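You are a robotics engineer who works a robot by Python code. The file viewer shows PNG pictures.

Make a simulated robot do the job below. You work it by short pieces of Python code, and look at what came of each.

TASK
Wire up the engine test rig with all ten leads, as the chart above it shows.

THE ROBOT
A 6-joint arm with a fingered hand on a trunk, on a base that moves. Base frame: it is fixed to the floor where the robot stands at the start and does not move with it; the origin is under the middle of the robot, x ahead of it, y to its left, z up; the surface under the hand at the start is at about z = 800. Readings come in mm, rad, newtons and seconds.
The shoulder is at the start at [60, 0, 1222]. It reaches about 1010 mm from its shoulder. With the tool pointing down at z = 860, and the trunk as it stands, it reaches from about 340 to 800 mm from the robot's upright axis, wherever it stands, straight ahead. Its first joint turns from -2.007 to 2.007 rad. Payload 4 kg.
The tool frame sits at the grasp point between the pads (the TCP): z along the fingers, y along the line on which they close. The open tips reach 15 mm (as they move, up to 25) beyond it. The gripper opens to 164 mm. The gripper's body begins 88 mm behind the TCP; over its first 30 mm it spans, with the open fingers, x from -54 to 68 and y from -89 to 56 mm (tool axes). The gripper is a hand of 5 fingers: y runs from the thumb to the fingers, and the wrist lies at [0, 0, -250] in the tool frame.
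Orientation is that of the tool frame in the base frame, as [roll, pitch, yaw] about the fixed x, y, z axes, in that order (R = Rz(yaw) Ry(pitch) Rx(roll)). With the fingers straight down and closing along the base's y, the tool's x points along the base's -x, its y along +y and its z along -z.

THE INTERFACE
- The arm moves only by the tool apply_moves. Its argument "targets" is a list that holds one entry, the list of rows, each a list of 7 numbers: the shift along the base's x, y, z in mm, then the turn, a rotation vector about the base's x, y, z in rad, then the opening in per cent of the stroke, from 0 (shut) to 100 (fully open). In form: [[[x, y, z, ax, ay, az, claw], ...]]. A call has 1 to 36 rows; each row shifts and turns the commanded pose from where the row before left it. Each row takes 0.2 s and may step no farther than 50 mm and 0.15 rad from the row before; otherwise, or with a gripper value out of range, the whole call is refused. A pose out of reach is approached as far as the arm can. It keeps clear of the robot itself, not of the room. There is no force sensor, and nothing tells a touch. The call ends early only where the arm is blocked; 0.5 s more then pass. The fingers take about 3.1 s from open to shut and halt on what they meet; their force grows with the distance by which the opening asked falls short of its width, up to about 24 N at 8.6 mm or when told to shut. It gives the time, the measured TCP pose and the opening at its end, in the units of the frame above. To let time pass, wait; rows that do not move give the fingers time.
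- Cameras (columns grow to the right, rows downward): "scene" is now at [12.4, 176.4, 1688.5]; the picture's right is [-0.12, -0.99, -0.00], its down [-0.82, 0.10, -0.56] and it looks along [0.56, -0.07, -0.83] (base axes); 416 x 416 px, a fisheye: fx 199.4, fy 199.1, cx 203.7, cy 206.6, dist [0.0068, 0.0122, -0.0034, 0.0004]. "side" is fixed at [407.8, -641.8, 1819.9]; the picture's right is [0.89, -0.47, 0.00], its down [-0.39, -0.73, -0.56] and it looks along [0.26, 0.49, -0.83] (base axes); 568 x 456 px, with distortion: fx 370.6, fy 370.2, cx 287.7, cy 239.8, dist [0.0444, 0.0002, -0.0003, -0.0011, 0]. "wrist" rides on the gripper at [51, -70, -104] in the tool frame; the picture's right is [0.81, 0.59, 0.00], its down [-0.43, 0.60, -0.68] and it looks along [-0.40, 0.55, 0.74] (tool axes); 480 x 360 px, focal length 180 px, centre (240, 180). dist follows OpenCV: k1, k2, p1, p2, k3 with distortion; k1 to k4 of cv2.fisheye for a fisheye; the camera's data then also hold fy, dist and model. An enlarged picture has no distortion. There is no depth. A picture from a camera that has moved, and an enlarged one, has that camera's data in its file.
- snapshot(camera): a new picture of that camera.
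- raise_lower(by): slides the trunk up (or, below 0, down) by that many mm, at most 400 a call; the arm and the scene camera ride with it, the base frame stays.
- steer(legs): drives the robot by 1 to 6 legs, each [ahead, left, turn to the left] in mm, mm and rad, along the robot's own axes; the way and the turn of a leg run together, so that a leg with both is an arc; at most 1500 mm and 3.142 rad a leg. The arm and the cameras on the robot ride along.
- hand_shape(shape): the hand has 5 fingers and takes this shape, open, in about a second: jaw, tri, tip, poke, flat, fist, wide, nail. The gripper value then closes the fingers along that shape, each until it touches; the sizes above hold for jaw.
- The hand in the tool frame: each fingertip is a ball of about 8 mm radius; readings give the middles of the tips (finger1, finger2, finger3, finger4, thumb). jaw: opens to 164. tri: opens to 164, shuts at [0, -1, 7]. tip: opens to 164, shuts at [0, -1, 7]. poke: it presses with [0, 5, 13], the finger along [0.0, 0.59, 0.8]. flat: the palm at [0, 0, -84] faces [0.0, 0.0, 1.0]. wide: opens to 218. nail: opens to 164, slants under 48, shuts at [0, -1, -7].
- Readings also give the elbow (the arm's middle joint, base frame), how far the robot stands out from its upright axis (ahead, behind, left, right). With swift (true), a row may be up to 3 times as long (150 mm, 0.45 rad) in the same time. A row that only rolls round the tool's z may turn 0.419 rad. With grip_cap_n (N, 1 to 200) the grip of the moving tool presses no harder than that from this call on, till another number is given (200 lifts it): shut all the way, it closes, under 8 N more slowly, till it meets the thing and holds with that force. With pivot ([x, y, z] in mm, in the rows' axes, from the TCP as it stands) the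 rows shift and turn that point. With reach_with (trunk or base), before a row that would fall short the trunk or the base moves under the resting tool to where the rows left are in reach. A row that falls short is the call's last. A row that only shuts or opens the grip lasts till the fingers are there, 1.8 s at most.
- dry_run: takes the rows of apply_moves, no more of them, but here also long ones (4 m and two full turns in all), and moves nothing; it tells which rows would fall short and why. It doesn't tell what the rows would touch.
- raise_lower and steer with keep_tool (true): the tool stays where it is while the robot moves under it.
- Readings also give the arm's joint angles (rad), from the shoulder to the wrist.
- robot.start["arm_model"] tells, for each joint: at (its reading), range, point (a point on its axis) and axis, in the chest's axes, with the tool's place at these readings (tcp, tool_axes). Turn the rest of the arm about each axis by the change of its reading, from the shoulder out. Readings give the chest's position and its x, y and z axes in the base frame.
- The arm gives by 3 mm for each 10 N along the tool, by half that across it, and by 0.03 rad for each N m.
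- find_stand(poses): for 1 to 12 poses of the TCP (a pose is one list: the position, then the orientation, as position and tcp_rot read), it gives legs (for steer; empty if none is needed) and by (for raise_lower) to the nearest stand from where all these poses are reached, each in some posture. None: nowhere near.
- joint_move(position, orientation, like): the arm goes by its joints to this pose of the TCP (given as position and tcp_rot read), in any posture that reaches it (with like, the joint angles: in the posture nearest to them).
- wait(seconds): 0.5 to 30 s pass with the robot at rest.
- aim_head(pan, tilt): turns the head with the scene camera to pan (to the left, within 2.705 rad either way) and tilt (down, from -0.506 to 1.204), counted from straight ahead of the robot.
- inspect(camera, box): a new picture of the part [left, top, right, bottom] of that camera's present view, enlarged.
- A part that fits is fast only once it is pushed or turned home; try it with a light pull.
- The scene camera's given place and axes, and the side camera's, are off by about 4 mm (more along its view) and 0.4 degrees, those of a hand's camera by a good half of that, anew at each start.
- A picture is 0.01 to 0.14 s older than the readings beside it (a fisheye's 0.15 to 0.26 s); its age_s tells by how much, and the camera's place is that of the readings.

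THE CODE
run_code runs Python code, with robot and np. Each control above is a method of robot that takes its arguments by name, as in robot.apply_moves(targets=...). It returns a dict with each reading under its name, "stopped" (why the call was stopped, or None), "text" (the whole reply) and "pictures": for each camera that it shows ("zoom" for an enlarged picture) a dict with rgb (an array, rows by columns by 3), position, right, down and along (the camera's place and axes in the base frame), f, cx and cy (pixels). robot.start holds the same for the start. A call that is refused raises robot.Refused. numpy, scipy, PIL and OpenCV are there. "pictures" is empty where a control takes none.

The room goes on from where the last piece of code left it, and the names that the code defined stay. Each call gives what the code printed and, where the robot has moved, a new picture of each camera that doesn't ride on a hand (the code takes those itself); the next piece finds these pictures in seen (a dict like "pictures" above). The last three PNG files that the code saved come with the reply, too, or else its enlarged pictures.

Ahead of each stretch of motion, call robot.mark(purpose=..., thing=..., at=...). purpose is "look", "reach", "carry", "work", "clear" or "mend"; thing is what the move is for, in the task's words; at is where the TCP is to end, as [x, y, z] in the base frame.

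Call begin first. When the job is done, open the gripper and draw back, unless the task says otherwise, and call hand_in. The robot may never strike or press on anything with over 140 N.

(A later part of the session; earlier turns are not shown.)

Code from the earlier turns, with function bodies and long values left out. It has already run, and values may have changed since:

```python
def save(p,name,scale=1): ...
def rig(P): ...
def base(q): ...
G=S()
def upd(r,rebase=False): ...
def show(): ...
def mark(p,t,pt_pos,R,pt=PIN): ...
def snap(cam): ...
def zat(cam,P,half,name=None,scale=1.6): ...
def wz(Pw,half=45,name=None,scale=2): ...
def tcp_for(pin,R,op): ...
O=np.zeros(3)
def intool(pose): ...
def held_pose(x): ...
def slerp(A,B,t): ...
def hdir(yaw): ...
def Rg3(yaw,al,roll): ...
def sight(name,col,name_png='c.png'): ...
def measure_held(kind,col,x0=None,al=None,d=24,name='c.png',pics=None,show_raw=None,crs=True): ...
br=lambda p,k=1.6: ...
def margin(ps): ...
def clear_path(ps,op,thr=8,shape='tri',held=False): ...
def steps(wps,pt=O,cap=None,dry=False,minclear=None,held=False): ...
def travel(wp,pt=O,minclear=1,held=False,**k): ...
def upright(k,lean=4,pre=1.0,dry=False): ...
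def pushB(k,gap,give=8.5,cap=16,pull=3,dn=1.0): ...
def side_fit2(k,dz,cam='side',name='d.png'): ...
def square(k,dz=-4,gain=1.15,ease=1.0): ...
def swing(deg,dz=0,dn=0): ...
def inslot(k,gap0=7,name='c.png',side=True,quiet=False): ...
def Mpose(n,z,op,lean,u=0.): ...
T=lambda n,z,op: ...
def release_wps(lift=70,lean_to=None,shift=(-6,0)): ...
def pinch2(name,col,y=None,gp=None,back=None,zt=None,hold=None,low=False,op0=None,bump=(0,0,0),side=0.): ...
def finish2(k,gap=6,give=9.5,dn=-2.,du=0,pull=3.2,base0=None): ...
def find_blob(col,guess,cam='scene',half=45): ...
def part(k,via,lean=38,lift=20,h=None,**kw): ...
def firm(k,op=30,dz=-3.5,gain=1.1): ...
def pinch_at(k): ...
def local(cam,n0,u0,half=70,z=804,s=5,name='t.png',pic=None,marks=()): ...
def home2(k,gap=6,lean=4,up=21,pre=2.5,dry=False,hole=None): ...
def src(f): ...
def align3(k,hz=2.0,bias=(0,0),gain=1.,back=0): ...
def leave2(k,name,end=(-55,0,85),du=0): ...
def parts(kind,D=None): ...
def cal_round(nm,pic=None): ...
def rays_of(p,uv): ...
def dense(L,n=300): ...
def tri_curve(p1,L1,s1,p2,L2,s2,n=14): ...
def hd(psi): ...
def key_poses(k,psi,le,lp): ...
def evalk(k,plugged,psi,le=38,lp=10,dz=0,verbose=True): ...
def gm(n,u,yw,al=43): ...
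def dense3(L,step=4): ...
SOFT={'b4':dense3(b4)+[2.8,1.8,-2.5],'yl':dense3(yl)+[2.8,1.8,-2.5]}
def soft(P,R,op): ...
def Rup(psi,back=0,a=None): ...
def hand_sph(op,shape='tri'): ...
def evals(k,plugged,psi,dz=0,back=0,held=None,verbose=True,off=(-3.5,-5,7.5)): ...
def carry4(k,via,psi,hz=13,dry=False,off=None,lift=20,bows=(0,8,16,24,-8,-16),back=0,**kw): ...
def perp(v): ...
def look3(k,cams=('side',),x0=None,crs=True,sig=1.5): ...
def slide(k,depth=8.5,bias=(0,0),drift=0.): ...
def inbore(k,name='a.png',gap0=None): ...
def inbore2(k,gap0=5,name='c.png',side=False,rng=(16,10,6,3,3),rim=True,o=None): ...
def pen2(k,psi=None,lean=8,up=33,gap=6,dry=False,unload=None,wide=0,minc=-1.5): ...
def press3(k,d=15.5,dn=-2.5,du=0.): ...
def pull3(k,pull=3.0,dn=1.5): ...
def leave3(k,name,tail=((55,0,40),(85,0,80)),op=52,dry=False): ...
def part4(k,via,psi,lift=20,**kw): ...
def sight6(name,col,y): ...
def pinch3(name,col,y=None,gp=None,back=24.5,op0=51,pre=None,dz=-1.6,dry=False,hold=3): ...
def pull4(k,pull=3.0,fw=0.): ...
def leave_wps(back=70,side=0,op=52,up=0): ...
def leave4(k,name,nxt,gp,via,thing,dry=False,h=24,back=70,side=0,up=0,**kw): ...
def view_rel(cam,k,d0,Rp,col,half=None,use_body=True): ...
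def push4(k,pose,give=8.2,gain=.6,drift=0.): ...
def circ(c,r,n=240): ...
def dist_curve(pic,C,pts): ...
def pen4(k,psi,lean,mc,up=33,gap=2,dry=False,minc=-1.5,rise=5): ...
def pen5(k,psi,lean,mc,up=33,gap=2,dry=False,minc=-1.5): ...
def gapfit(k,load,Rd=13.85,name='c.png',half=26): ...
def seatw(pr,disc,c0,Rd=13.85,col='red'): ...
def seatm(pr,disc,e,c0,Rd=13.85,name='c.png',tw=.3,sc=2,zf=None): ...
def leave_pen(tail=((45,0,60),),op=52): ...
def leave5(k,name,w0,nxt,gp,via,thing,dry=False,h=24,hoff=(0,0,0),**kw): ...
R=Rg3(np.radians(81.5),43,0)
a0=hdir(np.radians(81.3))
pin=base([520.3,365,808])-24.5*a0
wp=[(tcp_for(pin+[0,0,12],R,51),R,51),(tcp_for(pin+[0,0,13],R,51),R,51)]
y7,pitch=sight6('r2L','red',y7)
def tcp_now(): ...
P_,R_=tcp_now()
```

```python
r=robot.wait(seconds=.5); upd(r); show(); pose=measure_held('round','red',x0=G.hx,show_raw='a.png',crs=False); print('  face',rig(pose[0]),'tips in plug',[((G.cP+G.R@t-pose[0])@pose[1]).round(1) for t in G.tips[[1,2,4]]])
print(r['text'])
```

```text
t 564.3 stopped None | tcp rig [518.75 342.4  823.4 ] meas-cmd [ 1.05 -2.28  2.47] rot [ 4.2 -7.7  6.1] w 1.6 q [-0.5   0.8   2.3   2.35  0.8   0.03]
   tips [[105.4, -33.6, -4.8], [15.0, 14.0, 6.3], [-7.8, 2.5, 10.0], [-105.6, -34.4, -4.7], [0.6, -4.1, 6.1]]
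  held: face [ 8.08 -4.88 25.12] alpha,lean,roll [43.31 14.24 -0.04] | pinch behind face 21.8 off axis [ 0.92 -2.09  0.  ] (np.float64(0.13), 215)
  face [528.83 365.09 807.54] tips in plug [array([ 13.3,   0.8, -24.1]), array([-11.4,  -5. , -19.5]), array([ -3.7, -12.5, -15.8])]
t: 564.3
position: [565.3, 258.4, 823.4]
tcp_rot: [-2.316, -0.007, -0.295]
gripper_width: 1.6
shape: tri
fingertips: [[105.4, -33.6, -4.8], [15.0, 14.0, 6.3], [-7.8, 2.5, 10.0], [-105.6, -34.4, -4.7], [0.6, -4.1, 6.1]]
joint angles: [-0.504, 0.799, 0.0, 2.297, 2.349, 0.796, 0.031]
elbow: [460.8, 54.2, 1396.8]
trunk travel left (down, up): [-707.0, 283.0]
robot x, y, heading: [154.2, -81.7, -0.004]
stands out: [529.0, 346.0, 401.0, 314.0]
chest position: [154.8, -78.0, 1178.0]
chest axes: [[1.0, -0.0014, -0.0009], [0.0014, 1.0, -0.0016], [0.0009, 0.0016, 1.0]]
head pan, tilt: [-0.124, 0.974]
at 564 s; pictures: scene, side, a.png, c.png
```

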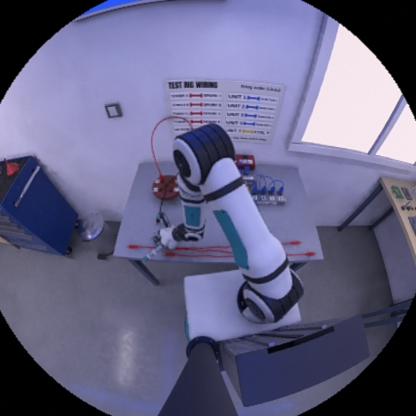

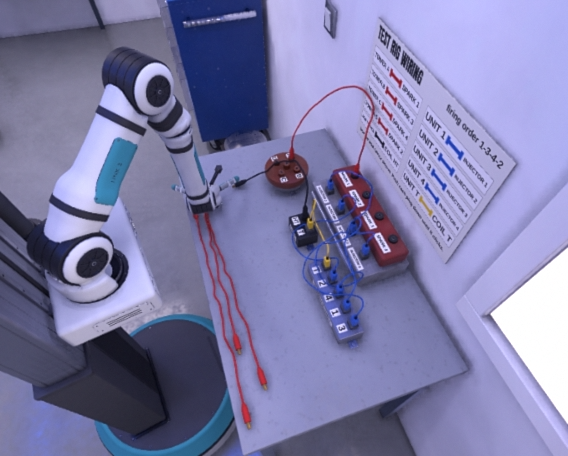

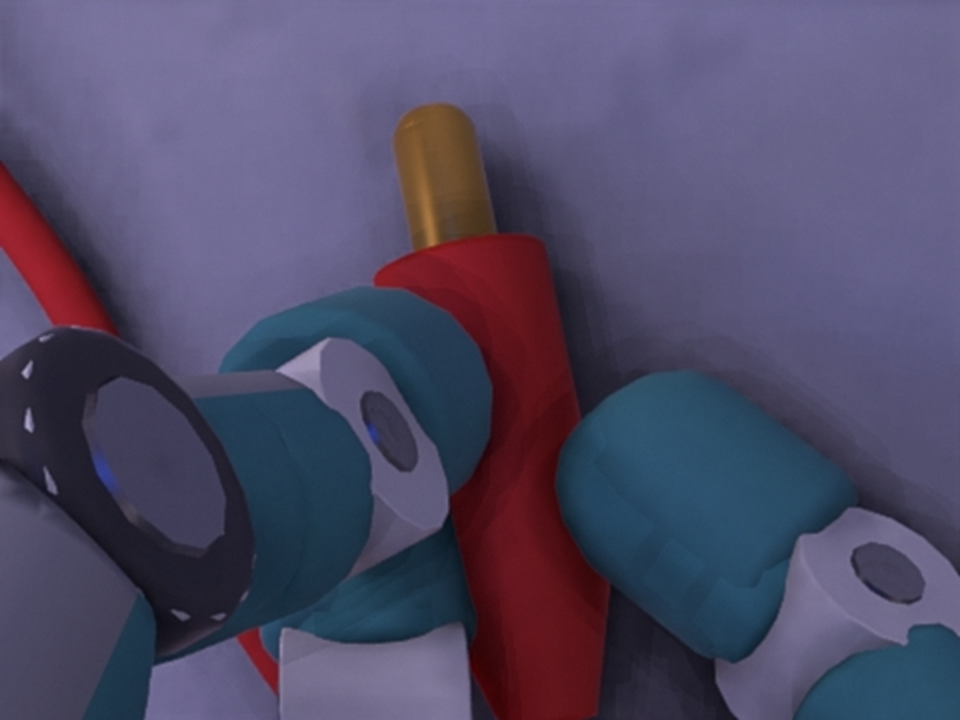

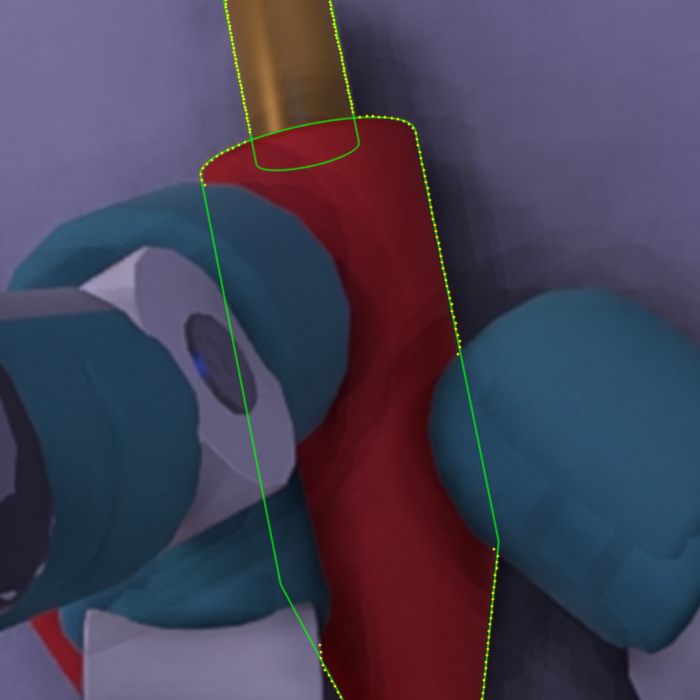

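```python
R=G.cR; p=G.cP; F=rig(pose[0]); a=rig(pose[1][:,2]); yw=np.arctan2(a[1],a[0]); print(np.degrees(yw))
R2=Rg3(np.radians(74),43,0); pin=base([F[0]-1,F[1],808])-24.5*hdir(yw)
wp=[(p+[0,0,0],R,14),(p+[0,0,4],R,25),(tcp_for(pin+[0,0,8],slerp(R,R2,.4),36),slerp(R,R2,.4),36),(tcp_for(pin+[0,0,13],slerp(R,R2,.8),47),slerp(R,R2,.8),47),(tcp_for(pin+[0,0,16],R2,51),R2,51)]
mark('mend',G.thing,wp[-1][0],R2,O); steps(wp,pt=O); r=robot.wait(seconds=1.5); upd(r); show()
y7,pitch=sight6('r2L','red',np.array([F[0]-1,F[1],809,yw])); save(br(wz(base([520,345,808]),55),1.3),'a.png',1.8)
```

```text
67.71836763253908
t 566.8 stopped None | tcp rig [522.72 352.63 850.  ] meas-cmd [ 0.5  -2.63  1.41] rot [ 0.8 -5.4  1.9] w 63.5 q [-0.58  0.71  2.35  2.54  0.75  0.06]
   tips [[110.2, -35.9, -8.9], [32.9, 48.6, 6.3], [-19.7, 28.5, 6.1], [-111.9, -36.0, -9.9], [-0.3, -33.3, 6.2]]
t 568.4 stopped None | tcp rig [522.69 352.83 850.2 ] meas-cmd [ 0.47 -2.44  1.61] rot [ 4.1 -8.5  1.9] w 51.7 q [-0.58  0.71  2.35  2.54  0.76  0.06]
   tips [[110.2, -35.9, -8.9], [19.7, 27.8, 7.1], [-19.7, 27.0, 5.5], [-112.6, -35.7, -10.7], [-0.2, -34.1, 7.6]]
  face [526.32 364.66 808.65] yaw 75.3 pitch 0.5 axis height at the pinch 808.4 (np.float64(0.14), 227)
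at 568 s; pictures: scene, side, c.png, a.png
```

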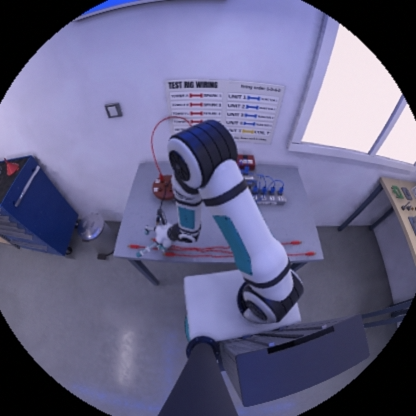

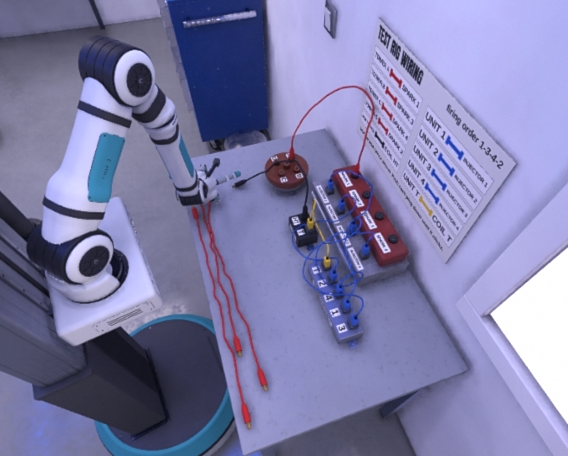

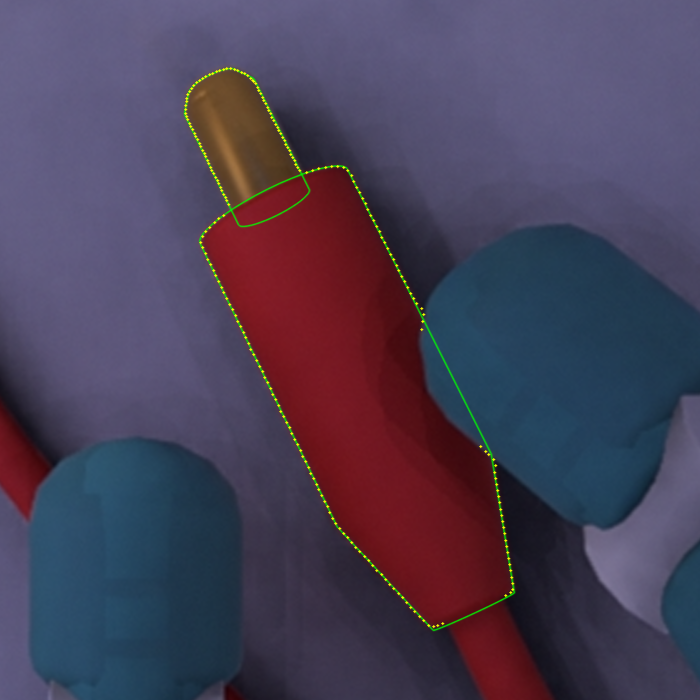

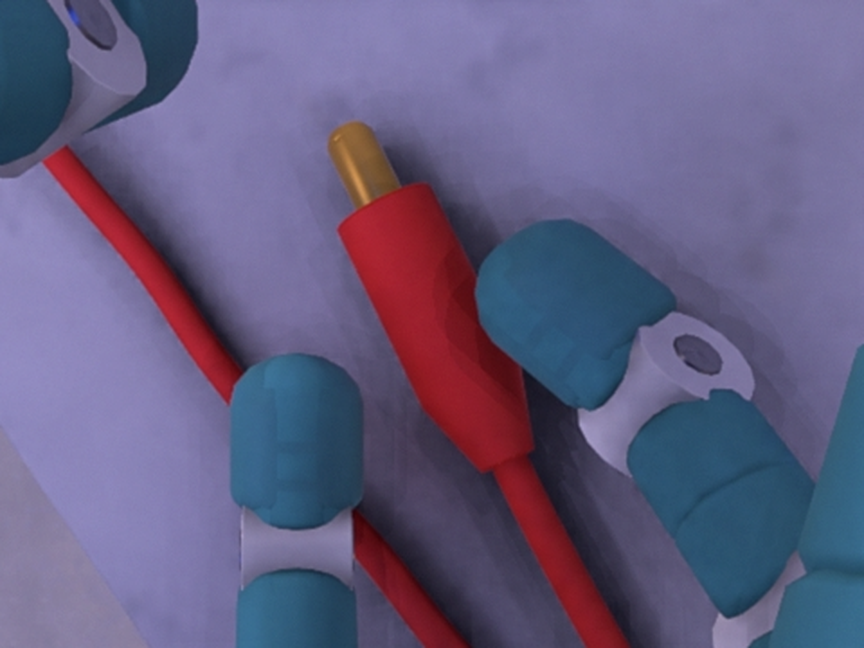

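```python
def pinch4(name,col,y,gp=(0,43,0),back=24.5,dz=-.7,pre=None,hold=3,dry=False):
    a0=hdir(y[3]); R=Rg3(y[3]+np.radians(gp[0]),gp[1],gp[2]); G.target=name
    pin=base([y[0],y[1],np.clip(y[2],806.5,812)+dz])-back*a0; T=lambda t,z=0:pin+[0,0,z]-R@np.array([0,t[0],t[1]])
    wp=[(tcp_for(pin+base(d),R,o),R,o) for d,o in (pre or [((0,0,11),51),((0,0,3),51)])]
    wp+=[(tcp_for(pin+[0,0,.8],R,45),R,45),(tcp_for(pin,R,39),R,39),(tcp_for(pin,R,32),R,32),(T((17,6.6)),R,22),(T((13.5,5.6),-.4),R,12),(T((11,4.8),-.7),R,hold),(T((9.5,4.2),-.7),R,hold),(T((9,4),-.3),R,hold),(T((9,4),1),R,hold),(T((9,4),5),R,hold)]
    ps=steps(wp,pt=O,dry=True); clear_path(ps[:4],[w[2] for w in wp[:4]],thr=3)
    if dry: return
    mark('reach',G.thing,wp[-3][0],R,O); steps(wp,pt=O); G.kind,G.col='round',col; G.lying.pop(name,None)
    pose=measure_held('round',col,al=gp[1]-4,d=back+1,show_raw='a.png'); print('  face',rig(pose[0]),'tips in plug',[((G.cP+G.R@t-pose[0])@pose[1]).round(1) for t in G.tips[[1,2,4]]])
yy=y7.copy(); yy[2]=808.8; pinch4('r2L','red',yy,pre=[((0,0,9),51),((0,0,3),51)])
```

```text
near: {'f3-table': (-1.0, 3), 'f2-table': (-1.0, 3)}
t 571.3 stopped None | tcp rig [521.94 342.7  825.4 ] meas-cmd [ 1.01 -1.37  2.99] rot [-1.5 -6.8 -1.9] w 5.6 q [-0.55  0.79  2.33  2.52  0.8   0.01]
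   tips [[113.6, -37.2, -11.3], [15.8, 15.7, 5.3], [-5.5, 2.8, 9.9], [-111.9, -36.6, -8.6], [-0.4, -7.9, 6.5]]
  held: face [ 9.5  -5.09 26.69] alpha,lean,roll [41.66 16.07 -0.08] | pinch behind face 24.1 off axis [ 2.41 -1.98  0.  ] (np.float64(0.11), 208)
  face [536.08 363.85 808.  ] tips in plug [array([ 14.3,   1.3, -26.9]), array([ -9.5,  -5.3, -21.2]), array([ -5.8, -15.5, -15.4])]
at 571 s; pictures: scene, side, a.png, c.png
```

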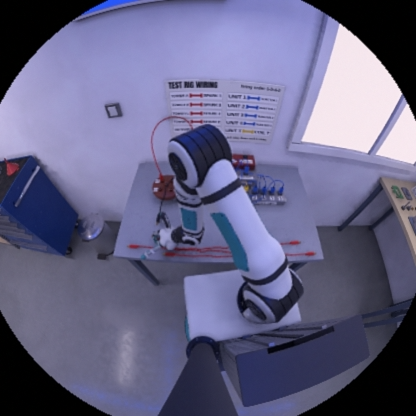

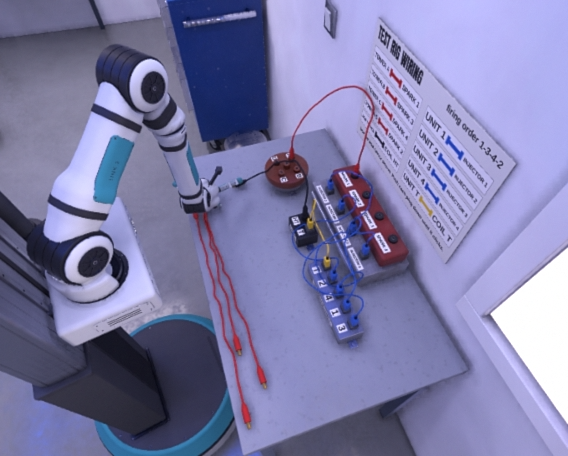

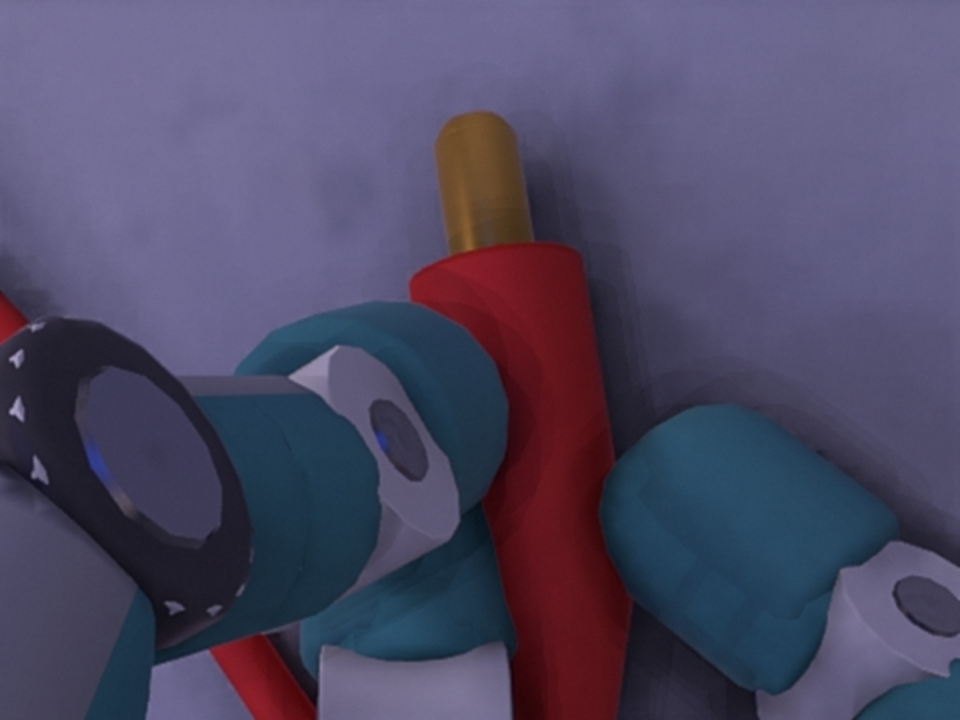

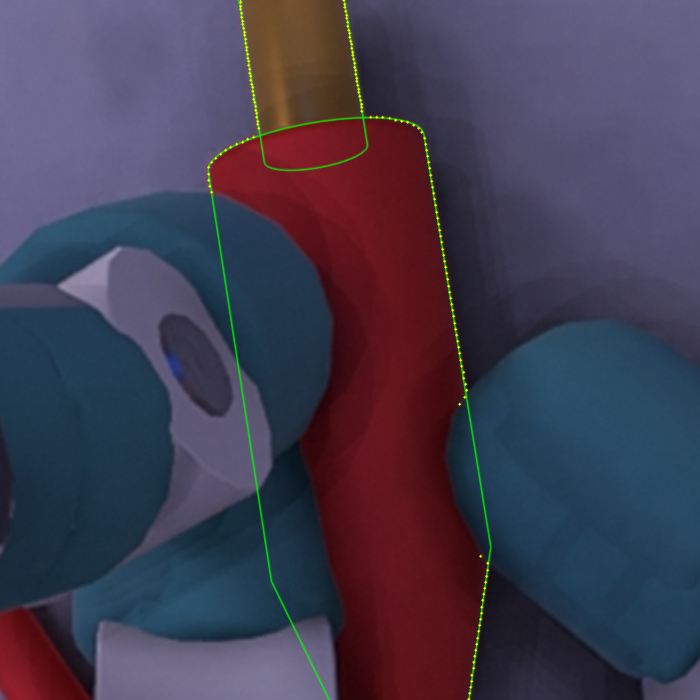

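```python
save(br(snap('wrist'),1.4),'a.png',2.2); p=zat('scene',G.P,16); save(br(p,1.4),'s.png',2); p=zat('side',G.P,32); save(br(p,1.4),'t.png',1.8)
for l in G.log[-14:]: print(l[0],(rig(l[1]-l[3])).round(1),l[5][[1,2,4]].round(1).tolist())
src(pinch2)
```

```text
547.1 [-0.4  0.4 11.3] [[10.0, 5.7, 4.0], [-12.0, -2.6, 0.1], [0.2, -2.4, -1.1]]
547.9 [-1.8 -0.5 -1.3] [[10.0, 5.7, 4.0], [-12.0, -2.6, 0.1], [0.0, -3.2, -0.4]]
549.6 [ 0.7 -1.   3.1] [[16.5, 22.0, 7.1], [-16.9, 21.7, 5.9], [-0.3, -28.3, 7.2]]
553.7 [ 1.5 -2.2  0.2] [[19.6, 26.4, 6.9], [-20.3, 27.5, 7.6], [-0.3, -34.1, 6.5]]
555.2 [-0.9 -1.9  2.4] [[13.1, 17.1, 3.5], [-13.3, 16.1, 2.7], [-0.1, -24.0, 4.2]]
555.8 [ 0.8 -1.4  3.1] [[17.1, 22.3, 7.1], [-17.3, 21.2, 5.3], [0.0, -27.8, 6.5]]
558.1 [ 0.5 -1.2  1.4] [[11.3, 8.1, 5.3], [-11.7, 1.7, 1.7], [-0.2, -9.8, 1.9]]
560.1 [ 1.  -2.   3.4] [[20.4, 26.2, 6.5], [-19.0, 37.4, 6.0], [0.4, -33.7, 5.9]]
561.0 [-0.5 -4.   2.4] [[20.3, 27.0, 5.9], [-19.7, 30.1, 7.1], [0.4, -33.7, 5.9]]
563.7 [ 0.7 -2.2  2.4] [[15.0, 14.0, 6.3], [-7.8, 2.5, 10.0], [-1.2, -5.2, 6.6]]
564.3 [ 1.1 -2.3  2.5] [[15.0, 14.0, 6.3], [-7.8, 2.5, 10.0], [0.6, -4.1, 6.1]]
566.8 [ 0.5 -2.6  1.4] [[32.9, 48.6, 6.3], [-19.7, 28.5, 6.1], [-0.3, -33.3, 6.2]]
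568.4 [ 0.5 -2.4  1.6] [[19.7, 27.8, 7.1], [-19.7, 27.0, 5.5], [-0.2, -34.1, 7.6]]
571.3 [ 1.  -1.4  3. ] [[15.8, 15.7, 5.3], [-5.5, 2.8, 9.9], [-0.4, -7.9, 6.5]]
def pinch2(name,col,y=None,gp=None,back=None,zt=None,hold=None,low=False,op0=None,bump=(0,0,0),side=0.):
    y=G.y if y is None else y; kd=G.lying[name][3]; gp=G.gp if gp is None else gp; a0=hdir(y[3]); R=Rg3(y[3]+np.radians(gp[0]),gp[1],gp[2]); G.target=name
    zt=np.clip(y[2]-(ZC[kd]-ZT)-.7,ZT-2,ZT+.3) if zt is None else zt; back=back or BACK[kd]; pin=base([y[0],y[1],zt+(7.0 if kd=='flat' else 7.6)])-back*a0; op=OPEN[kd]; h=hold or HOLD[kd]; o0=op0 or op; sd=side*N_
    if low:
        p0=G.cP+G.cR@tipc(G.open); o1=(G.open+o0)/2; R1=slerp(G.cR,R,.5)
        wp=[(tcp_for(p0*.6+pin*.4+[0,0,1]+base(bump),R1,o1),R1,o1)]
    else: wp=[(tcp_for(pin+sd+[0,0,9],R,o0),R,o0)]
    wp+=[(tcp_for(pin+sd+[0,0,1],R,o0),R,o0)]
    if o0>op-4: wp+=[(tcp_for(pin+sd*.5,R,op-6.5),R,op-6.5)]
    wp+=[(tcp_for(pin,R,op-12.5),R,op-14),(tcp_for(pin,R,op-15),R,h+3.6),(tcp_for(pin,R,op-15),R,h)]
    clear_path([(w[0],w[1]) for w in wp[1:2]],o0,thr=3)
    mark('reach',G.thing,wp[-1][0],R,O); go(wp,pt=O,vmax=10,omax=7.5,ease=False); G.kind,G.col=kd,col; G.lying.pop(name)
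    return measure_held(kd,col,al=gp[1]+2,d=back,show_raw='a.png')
at 572 s; pictures: a.png, s.png, t.png
```

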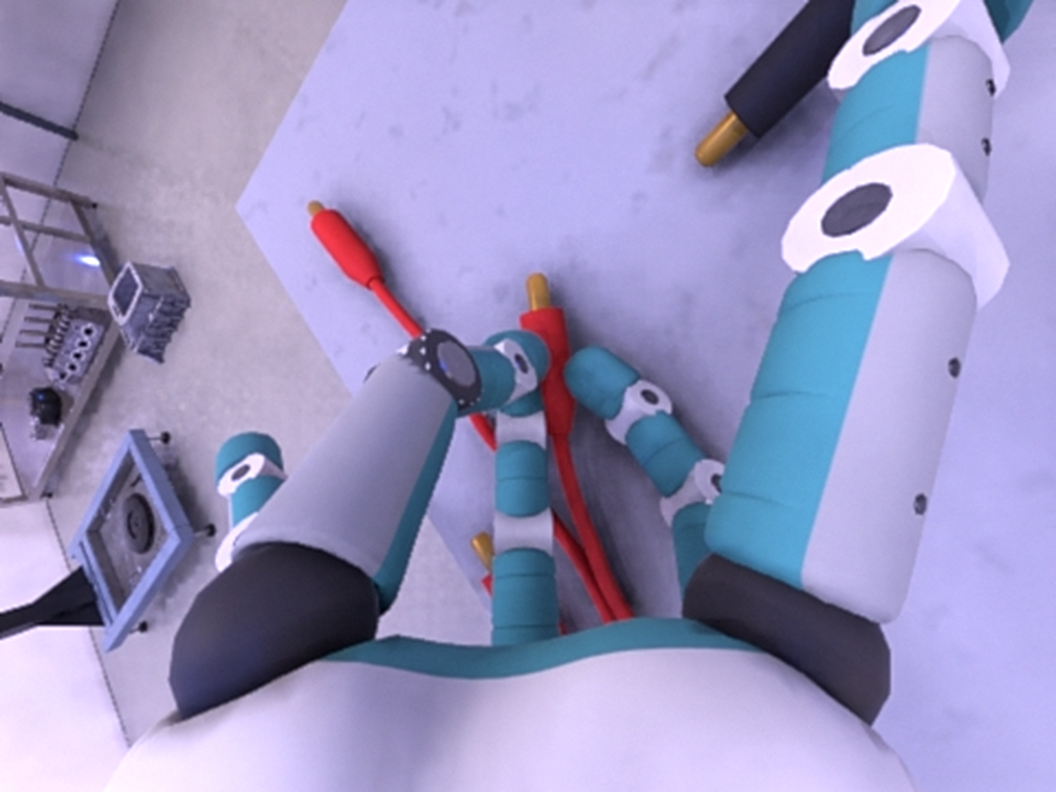

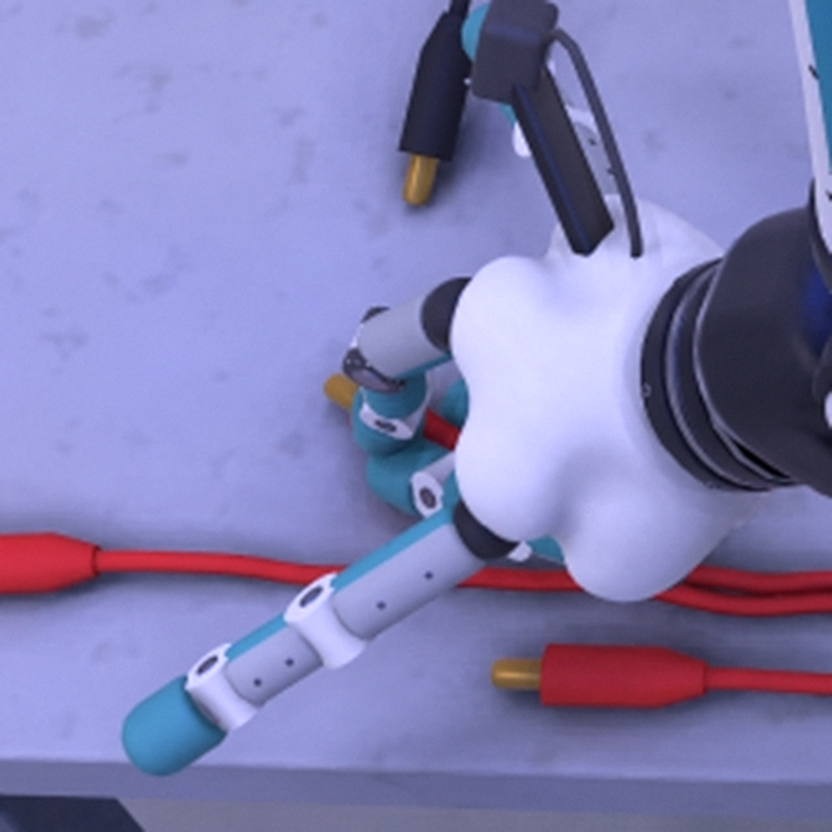

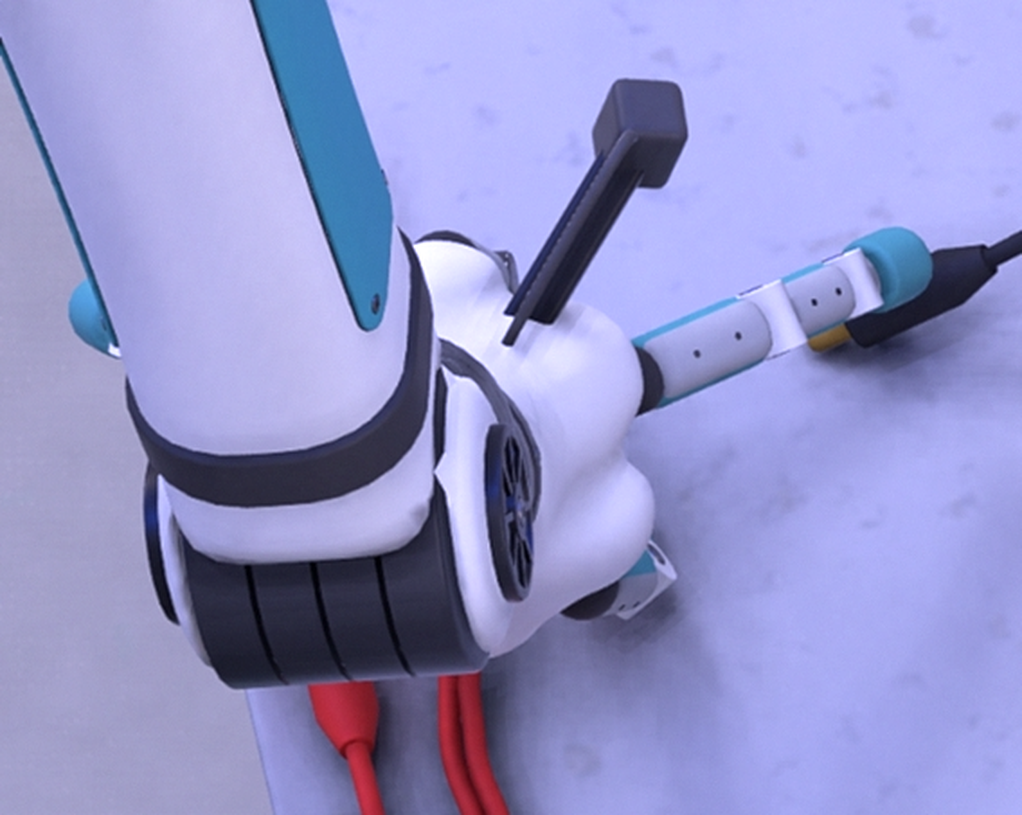

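```python
R=G.cR; p=G.cP; R2=Rg3(np.radians(68),43,0); pin=base([554,336,808])
wp=[(p+base([4,-.5,2]),R,3),(p+base([13,-1.5,3]),R,3),(p+base([23,-3,3]),R,3),(p+base([29,-4,1.5]),R,3),(p+base([30,-4,1]),R,14),(p+base([30,-3,6]),R,25),
    (tcp_for(pin+[0,0,11],slerp(R,R2,.4),36),slerp(R,R2,.4),36),(tcp_for(pin+[0,0,18],slerp(R,R2,.8),47),slerp(R,R2,.8),47),(tcp_for(pin+[0,0,22],R2,51),R2,51)]
G.target='r2L'; ps=steps(wp,pt=O,dry=True); clear_path(ps,[w[2] for w in wp],thr=6); print(margin(ps))
mark('mend',G.thing,wp[-1][0],R2,O); steps(wp,pt=O); r=robot.wait(seconds=1.2); upd(r); show()
G.lying['r2L']=(563,359,np.radians(66),'round'); y=sight('r2L','red')
```

```text
near: {'f3-table': (2.0, 5), 'f2-table': (2.0, 5)}
(np.float64(0.249802487255101), np.float64(0.7126319001412046), np.float64(0.0743450035651394))
t 573.9 stopped None | tcp rig [558.93 346.24 856.6 ] meas-cmd [-0.07 -2.15  2.01] rot [ 2.9 -4.4  1.6] w 37.3 q [-0.54  0.7   2.32  2.58  0.72  0.08]
   tips [[108.0, -35.6, -8.1], [22.9, 27.8, 5.8], [-13.7, 17.5, 6.1], [-108.0, -35.2, -7.0], [0.1, -23.4, 5.7]]
t 575.2 stopped None | tcp rig [559.02 346.35 856.5 ] meas-cmd [ 0.01 -2.04  1.91] rot [ 4.  -7.   1.7] w 54.4 q [-0.54  0.7   2.32  2.58  0.72  0.08]
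   tips [[112.8, -35.4, -11.3], [22.1, 30.3, 5.7], [-20.3, 26.4, 6.0], [-108.0, -35.2, -7.0], [0.1, -33.4, 6.7]]
  plug [563.14 368.91 808.29] yaw deg 72.5 res 0.07 n 168
at 575 s; pictures: scene, side, a.png, c.png
```

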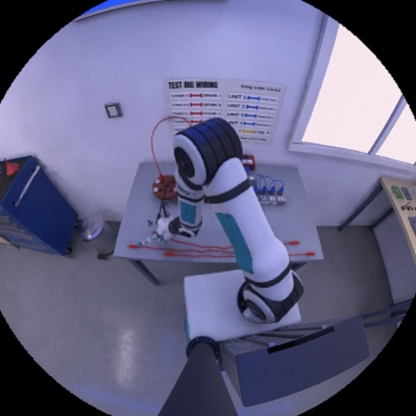

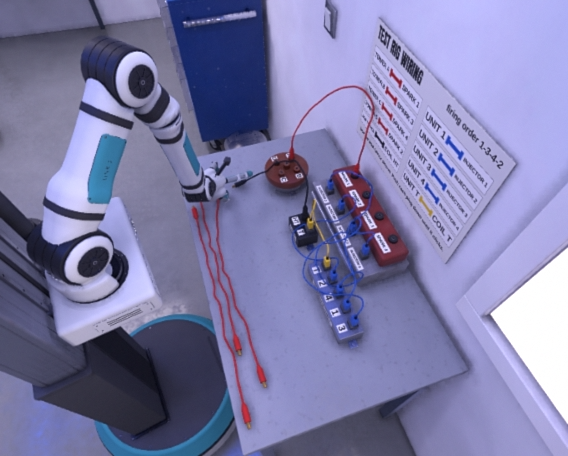

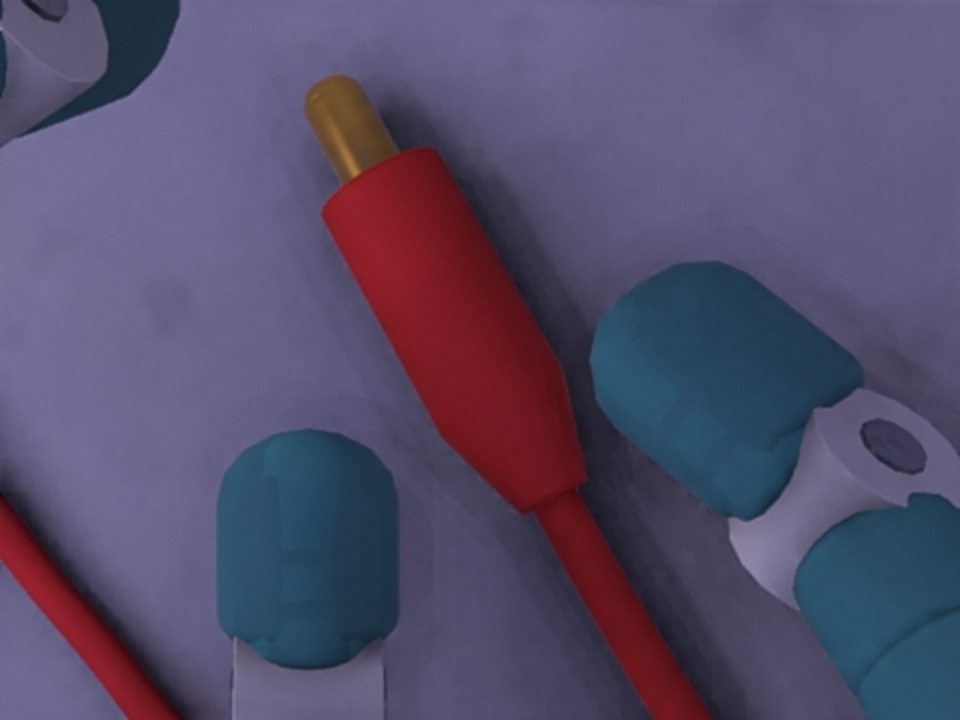

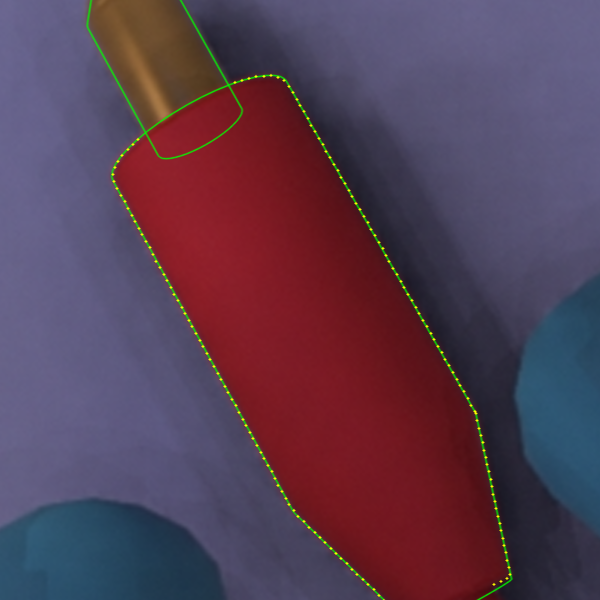

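```python
y6,pitch=sight6('r2L','red',y); yy=y6.copy(); yy[2]=808.8
pinch3('r2L','red',yy,gp=(0,43,0),dz=-1.1)
```

```text
face [563.17 368.97 808.38] yaw 72.3 pitch 0.6 axis height at the pinch 808.1 (np.float64(0.11), 231)
  near: {'f3-table': (-1.6, 3), 'f2-table': (-1.6, 3)}
t 577.9 stopped None | tcp rig [558.15 348.65 822.4 ] meas-cmd [ 1.45 -0.04  1.39] rot [ 1.3 -6.7  5.3] w 15.6 q [-0.52  0.81  2.25  2.5   0.76  0.06]
   tips [[109.1, -34.9, -7.6], [14.6, 13.2, 3.8], [-13.2, 12.5, 4.3], [-107.2, -35.4, -5.2], [0.0, -0.2, 2.1]]
  held: face [ 0.45 -2.3  21.84] alpha,lean,roll [43.17 -0.91 -0.02] | pinch behind face 23.3 off axis [-0.12 -1.12 -0.  ] (np.float64(0.17), 225)
  face [562.46 365.31 807.86] tips in plug [array([ 13.8,  -1. , -24. ]), array([-14. ,  -1.2, -22.7]), array([ -0.7, -12. , -15.8])]
at 578 s; pictures: scene, side, a.png, c.png
```

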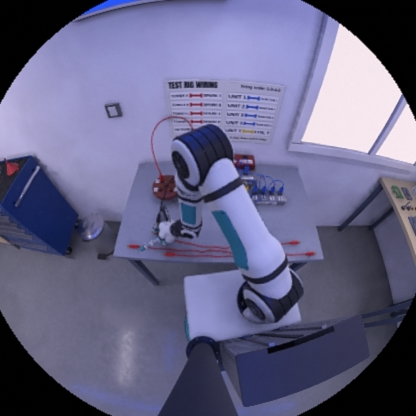

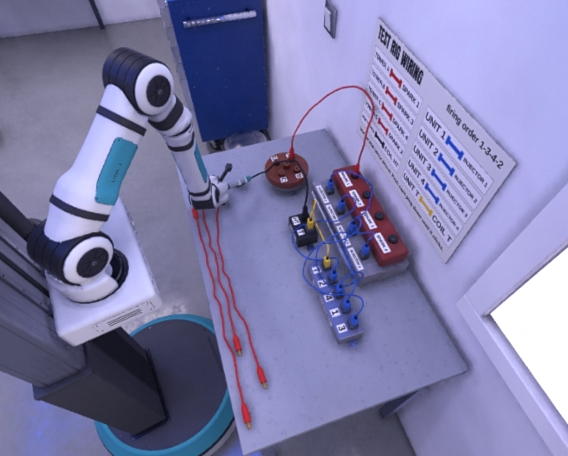

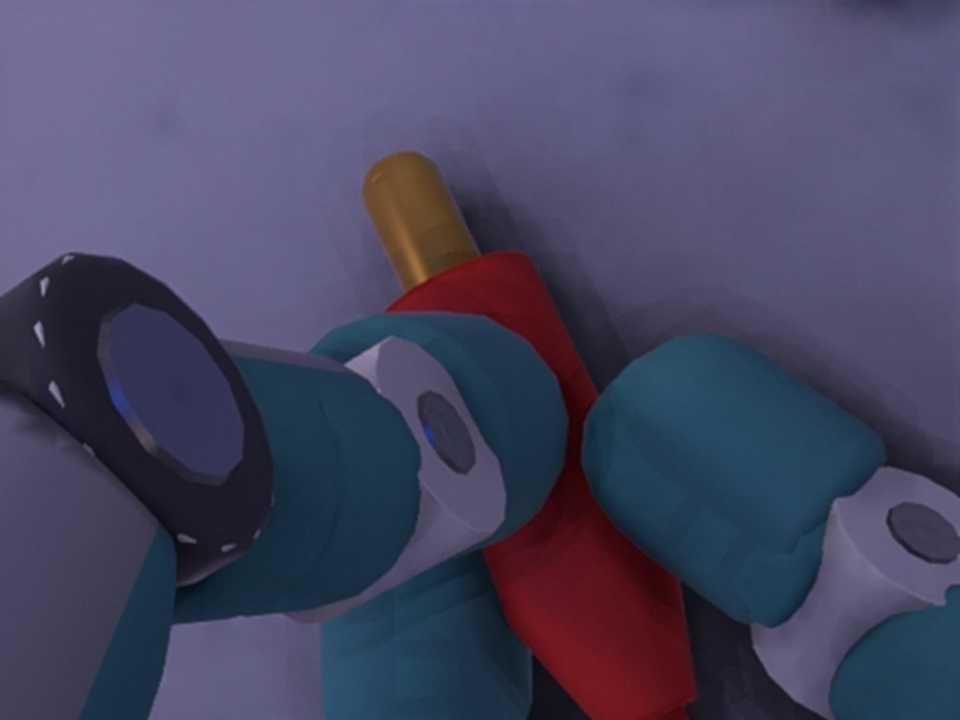

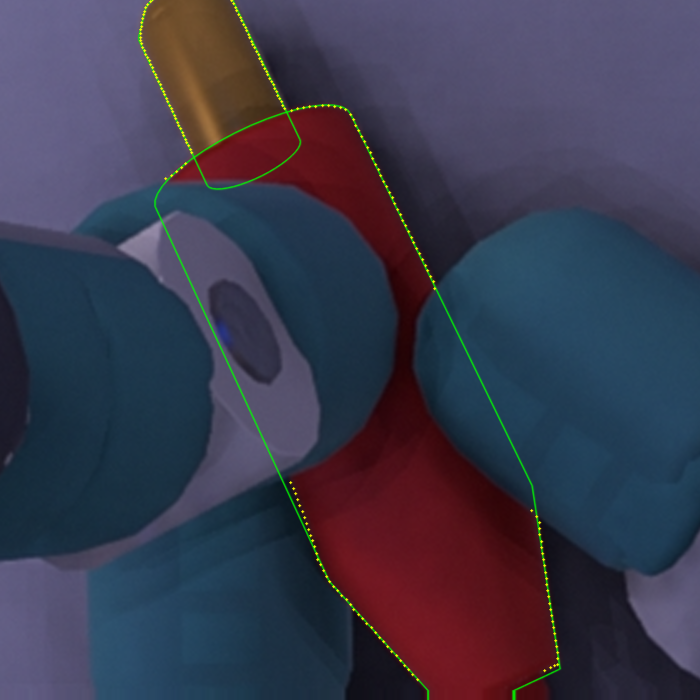

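```python
p1=zat('side',base([800,280,900]),42); save(br(p1,1.3),'s.png',2); p2=zat('scene',base([800,280,900]),26); save(br(p2,1.3),'t.png',2.4); print(SOFT['blk'][::max(1,len(SOFT['blk'])//14)].round(0))
```

```text
[[661. 342. 832.]
 [680. 332. 849.]
 [702. 324. 864.]
 [725. 316. 878.]
 [746. 311. 896.]
 [765. 305. 915.]
 [781. 292. 934.]
 [790. 275. 954.]
 [793. 254. 972.]
 [795. 231. 987.]
 [796. 204. 992.]
 [796. 177. 990.]
 [795. 151. 979.]
 [794. 133. 961.]
 [793. 120. 936.]]
at 578 s; pictures: s.png, t.png
```

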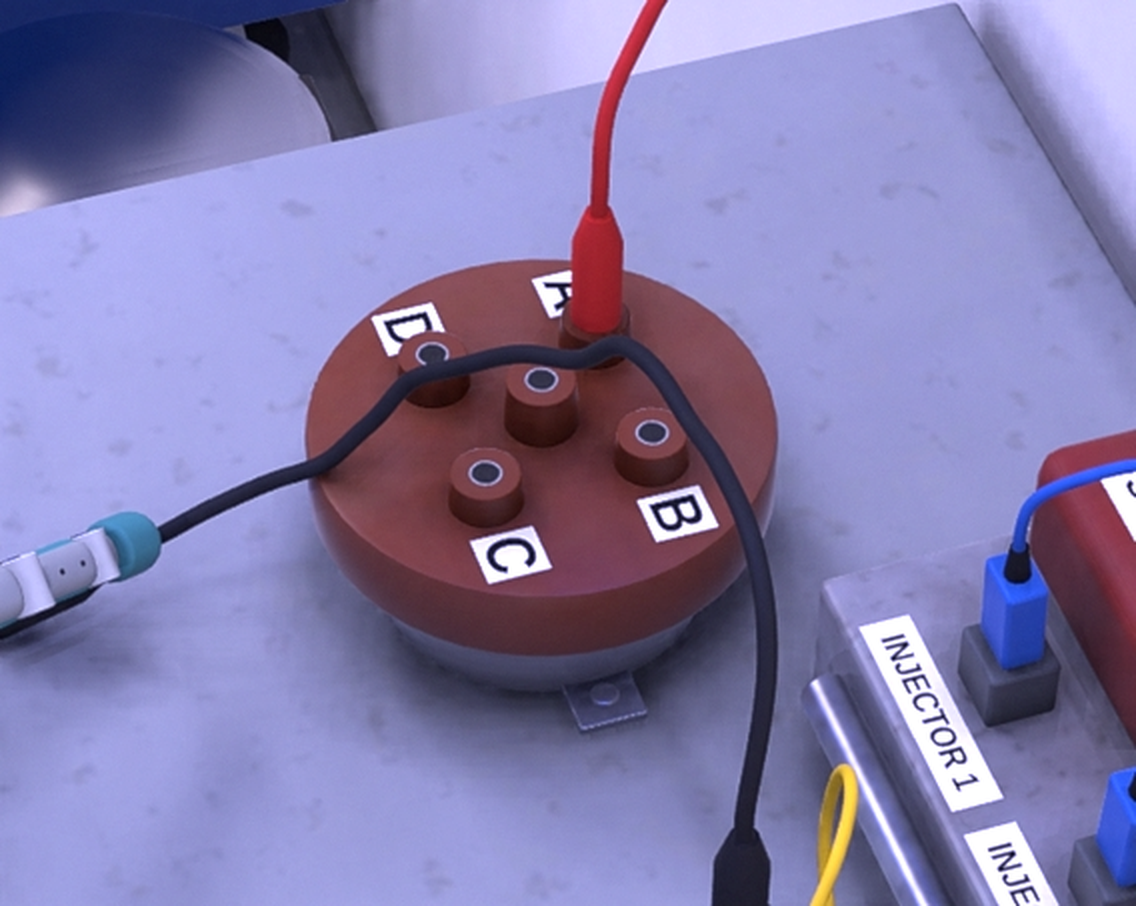

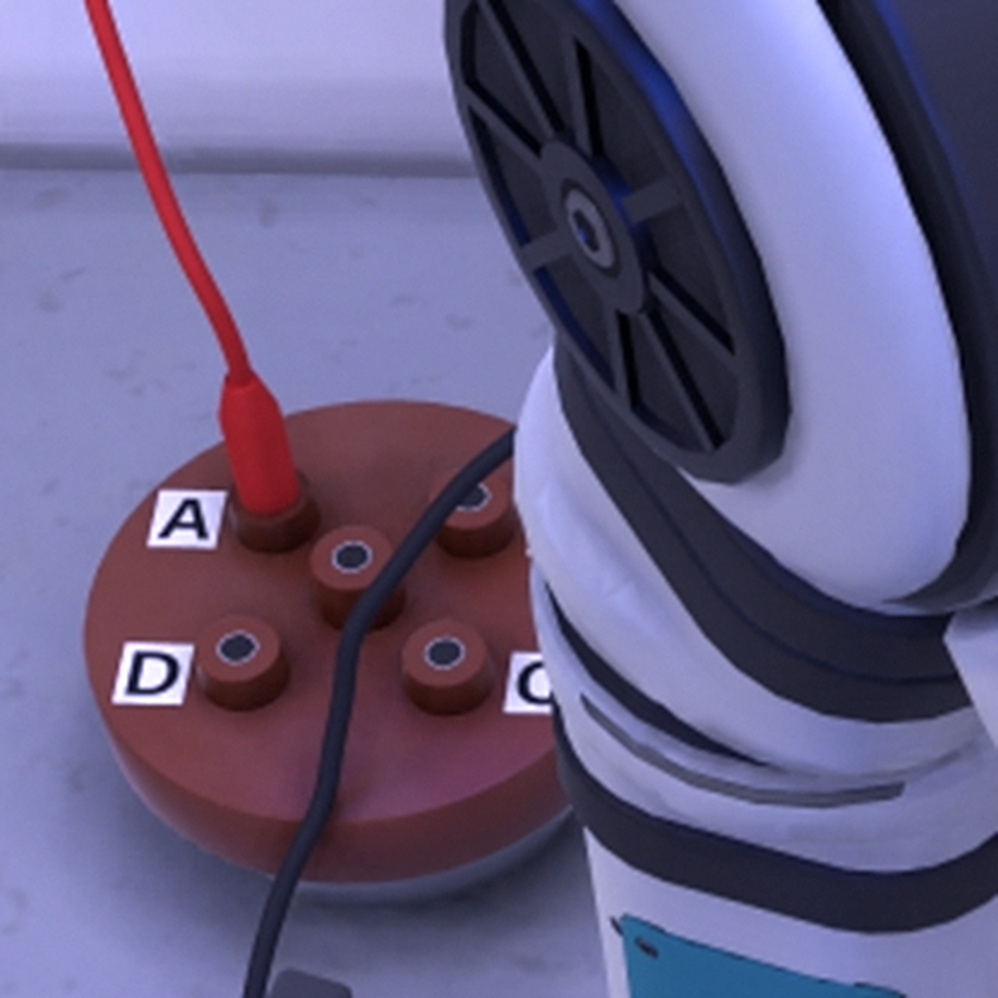

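```python
def typical(al=36,lean=None):
    x=np.array([0,-1,23.3,al,G.hx[4] if lean is None else lean,0]); G.held=intool(held_pose(x)); G.hx=x
typical(36)
for psi in (-5,0,5,10,15): evals('B',[],psi)
via=[((585,355,895),.15),((670,335,1005),.6),((775,312,1035),.95),((826,303,985),1)]
ps=carry4('B',via,5,hz=13,off=(-2.7,-5.2,8.3),dry=True)
print(np.array([rig(P) for P,R in ps]).round(0)); print(G.qs.round(2))
```

```text
B [] psi -5 ['th-C 4', 'f1-cap 6', 'th-M 7'] margin 0.94 [-1.14  0.45  1.76] {'th-blk': -9}
B [] psi 0 ['th-C 4', 'f1-cap 6'] margin 0.90 [-1.2   0.38  1.74] {'th-blk': -5}
B [] psi 5 ['th-C 4', 'f1-cap 6'] margin 0.87 [-1.27  0.31  1.72] {'th-blk': 1}
B [] psi 10 ['f1-D 3', 'th-C 4', 'f1-cap 6'] margin 0.85 [-1.33  0.24  1.69] {'th-blk': -1}
B [] psi 15 ['f1-D -1', 'th-C 5', 'f1-cap 6'] margin 0.83 [-1.4   0.18  1.67] {'th-blk': 3}
  bow 0 margin 0.26 min|J6| 0.31 step 0.32
  rows 24 q end [-0.48  0.73  1.71 -1.13  0.33  1.57] min|J6| 0.31 max step 0.32
  soft [(20, {'f4-blk': -7}), (21, {'f4-blk': -1}), (22, {'th-blk': -3}), (23, {'th-blk': -8})]
  not run
[[ 557.  349.  840.]
 [ 562.  344.  869.]
 [ 572.  332.  900.]
 [ 582.  325.  923.]
 [ 591.  322.  942.]
 [ 601.  320.  960.]
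 [ 611.  320.  977.]
 [ 620.  320.  992.]
 [ 631.  320. 1005.]
 [ 641.  320. 1017.]
 [ 652.  321. 1027.]
 [ 664.  320. 1036.]
 [ 675.  320. 1043.]
 [ 687.  319. 1050.]
 [ 700.  317. 1057.]
 [ 714.  316. 1062.]
 [ 729.  314. 1067.]
 [ 745.  312. 1069.]
 [ 764.  309. 1070.]
 [ 796.  304. 1048.]
 [ 814.  301. 1013.]
 [ 818.  300.  973.]
 [ 819.  300.  944.]
 [ 819.  300.  930.]]
[[-0.52  0.75  2.27  2.47  0.71  0.07]
 [-0.51  0.64  2.29  2.36  0.6   0.09]
 [-0.48  0.53  2.3   2.17  0.5   0.16]
 [-0.46  0.46  2.29  1.95  0.42  0.28]
 [-0.46  0.41  2.26  1.69  0.36  0.44]
 [-0.47  0.36  2.23  1.38  0.32  0.66]
 [-0.47  0.33  2.19  1.05  0.31  0.88]
 [-0.48  0.32  2.14  0.76  0.33  1.07]
 [-0.5   0.3   2.1   0.52  0.36  1.21]
 [-0.51  0.3   2.06  0.33  0.39  1.3 ]
 [-0.52  0.3   2.02  0.17  0.42  1.35]
 [-0.53  0.31  1.98  0.04  0.46  1.37]
 [-0.54  0.32  1.95 -0.07  0.48  1.37]
 [-0.55  0.32  1.92 -0.18  0.5   1.36]
 [-0.55  0.34  1.89 -0.27  0.52  1.34]
 [-0.55  0.35  1.86 -0.36  0.53  1.31]
 [-0.55  0.36  1.84 -0.45  0.53  1.27]
 [-0.55  0.38  1.82 -0.54  0.53  1.24]
 [-0.54  0.41  1.8  -0.64  0.51  1.2 ]
 [-0.5   0.49  1.74 -0.7   0.47  1.18]
 [-0.48  0.57  1.72 -0.83  0.41  1.26]
 [-0.48  0.65  1.72 -0.96  0.37  1.39]
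 [-0.48  0.7   1.71 -1.07  0.34  1.51]
 [-0.48  0.73  1.71 -1.13  0.33  1.57]]
at 578 s; pictures: none, as the robot has not moved
```

```python
via=[((585,355,895),.15),((668,335,998),.6),((772,312,1022),.95),((826,303,980),1)]
r=carry4('B',via,6,hz=12,off=(-2.7,-5.2,8.3))
look3('B')
```

```text
bow 0 margin 0.26 min|J6| 0.31 step 0.31
  rows 24 q end [-0.47  0.73  1.71 -1.14  0.31  1.57] min|J6| 0.31 max step 0.31
  soft [(20, {'f4-blk': -8}), (21, {'f4-blk': -2}), (22, {'th-blk': -4}), (23, {'th-blk': -7})]
  rows 24 q end [-0.47  0.73  1.71 -1.14  0.31  1.57] min|J6| 0.31 max step 0.31
t 583.3 stopped None | tcp rig [817.58 299.12 927.9 ] meas-cmd [-1.62 -0.55 -1.44] rot [-0.9 10.7  1.3] w 0.3 q [-0.47  0.72  1.71 -1.11  0.31  1.54]
   tips [[89.1, -28.8, 4.8], [5.4, 7.1, 7.8], [-6.4, 7.7, 8.3], [-96.0, -31.3, 1.9], [-0.2, -0.4, 4.8]]
  held: face [-5.21 17.77 29.56] alpha,lean,roll [113.35  14.62   0.  ] | pinch behind face -18.6 off axis [ -0.   -15.64  -0.  ] (np.float64(0.0), 7)
   side moves it by [0. 0.] sigma [100. 100.] edges 0 3 rim 40
  wrist alone [ 1.96 -0.83 28.38] rim 40 prior [ 3.02 -1.11 27.69] | tip - hole [ 3.02 -1.11 27.69] misfit 0.0 tilt n,u [-75.48   8.86] off [-0.87 -5.08 10.02]
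at 584 s; pictures: scene, side, c.png, a.png
```

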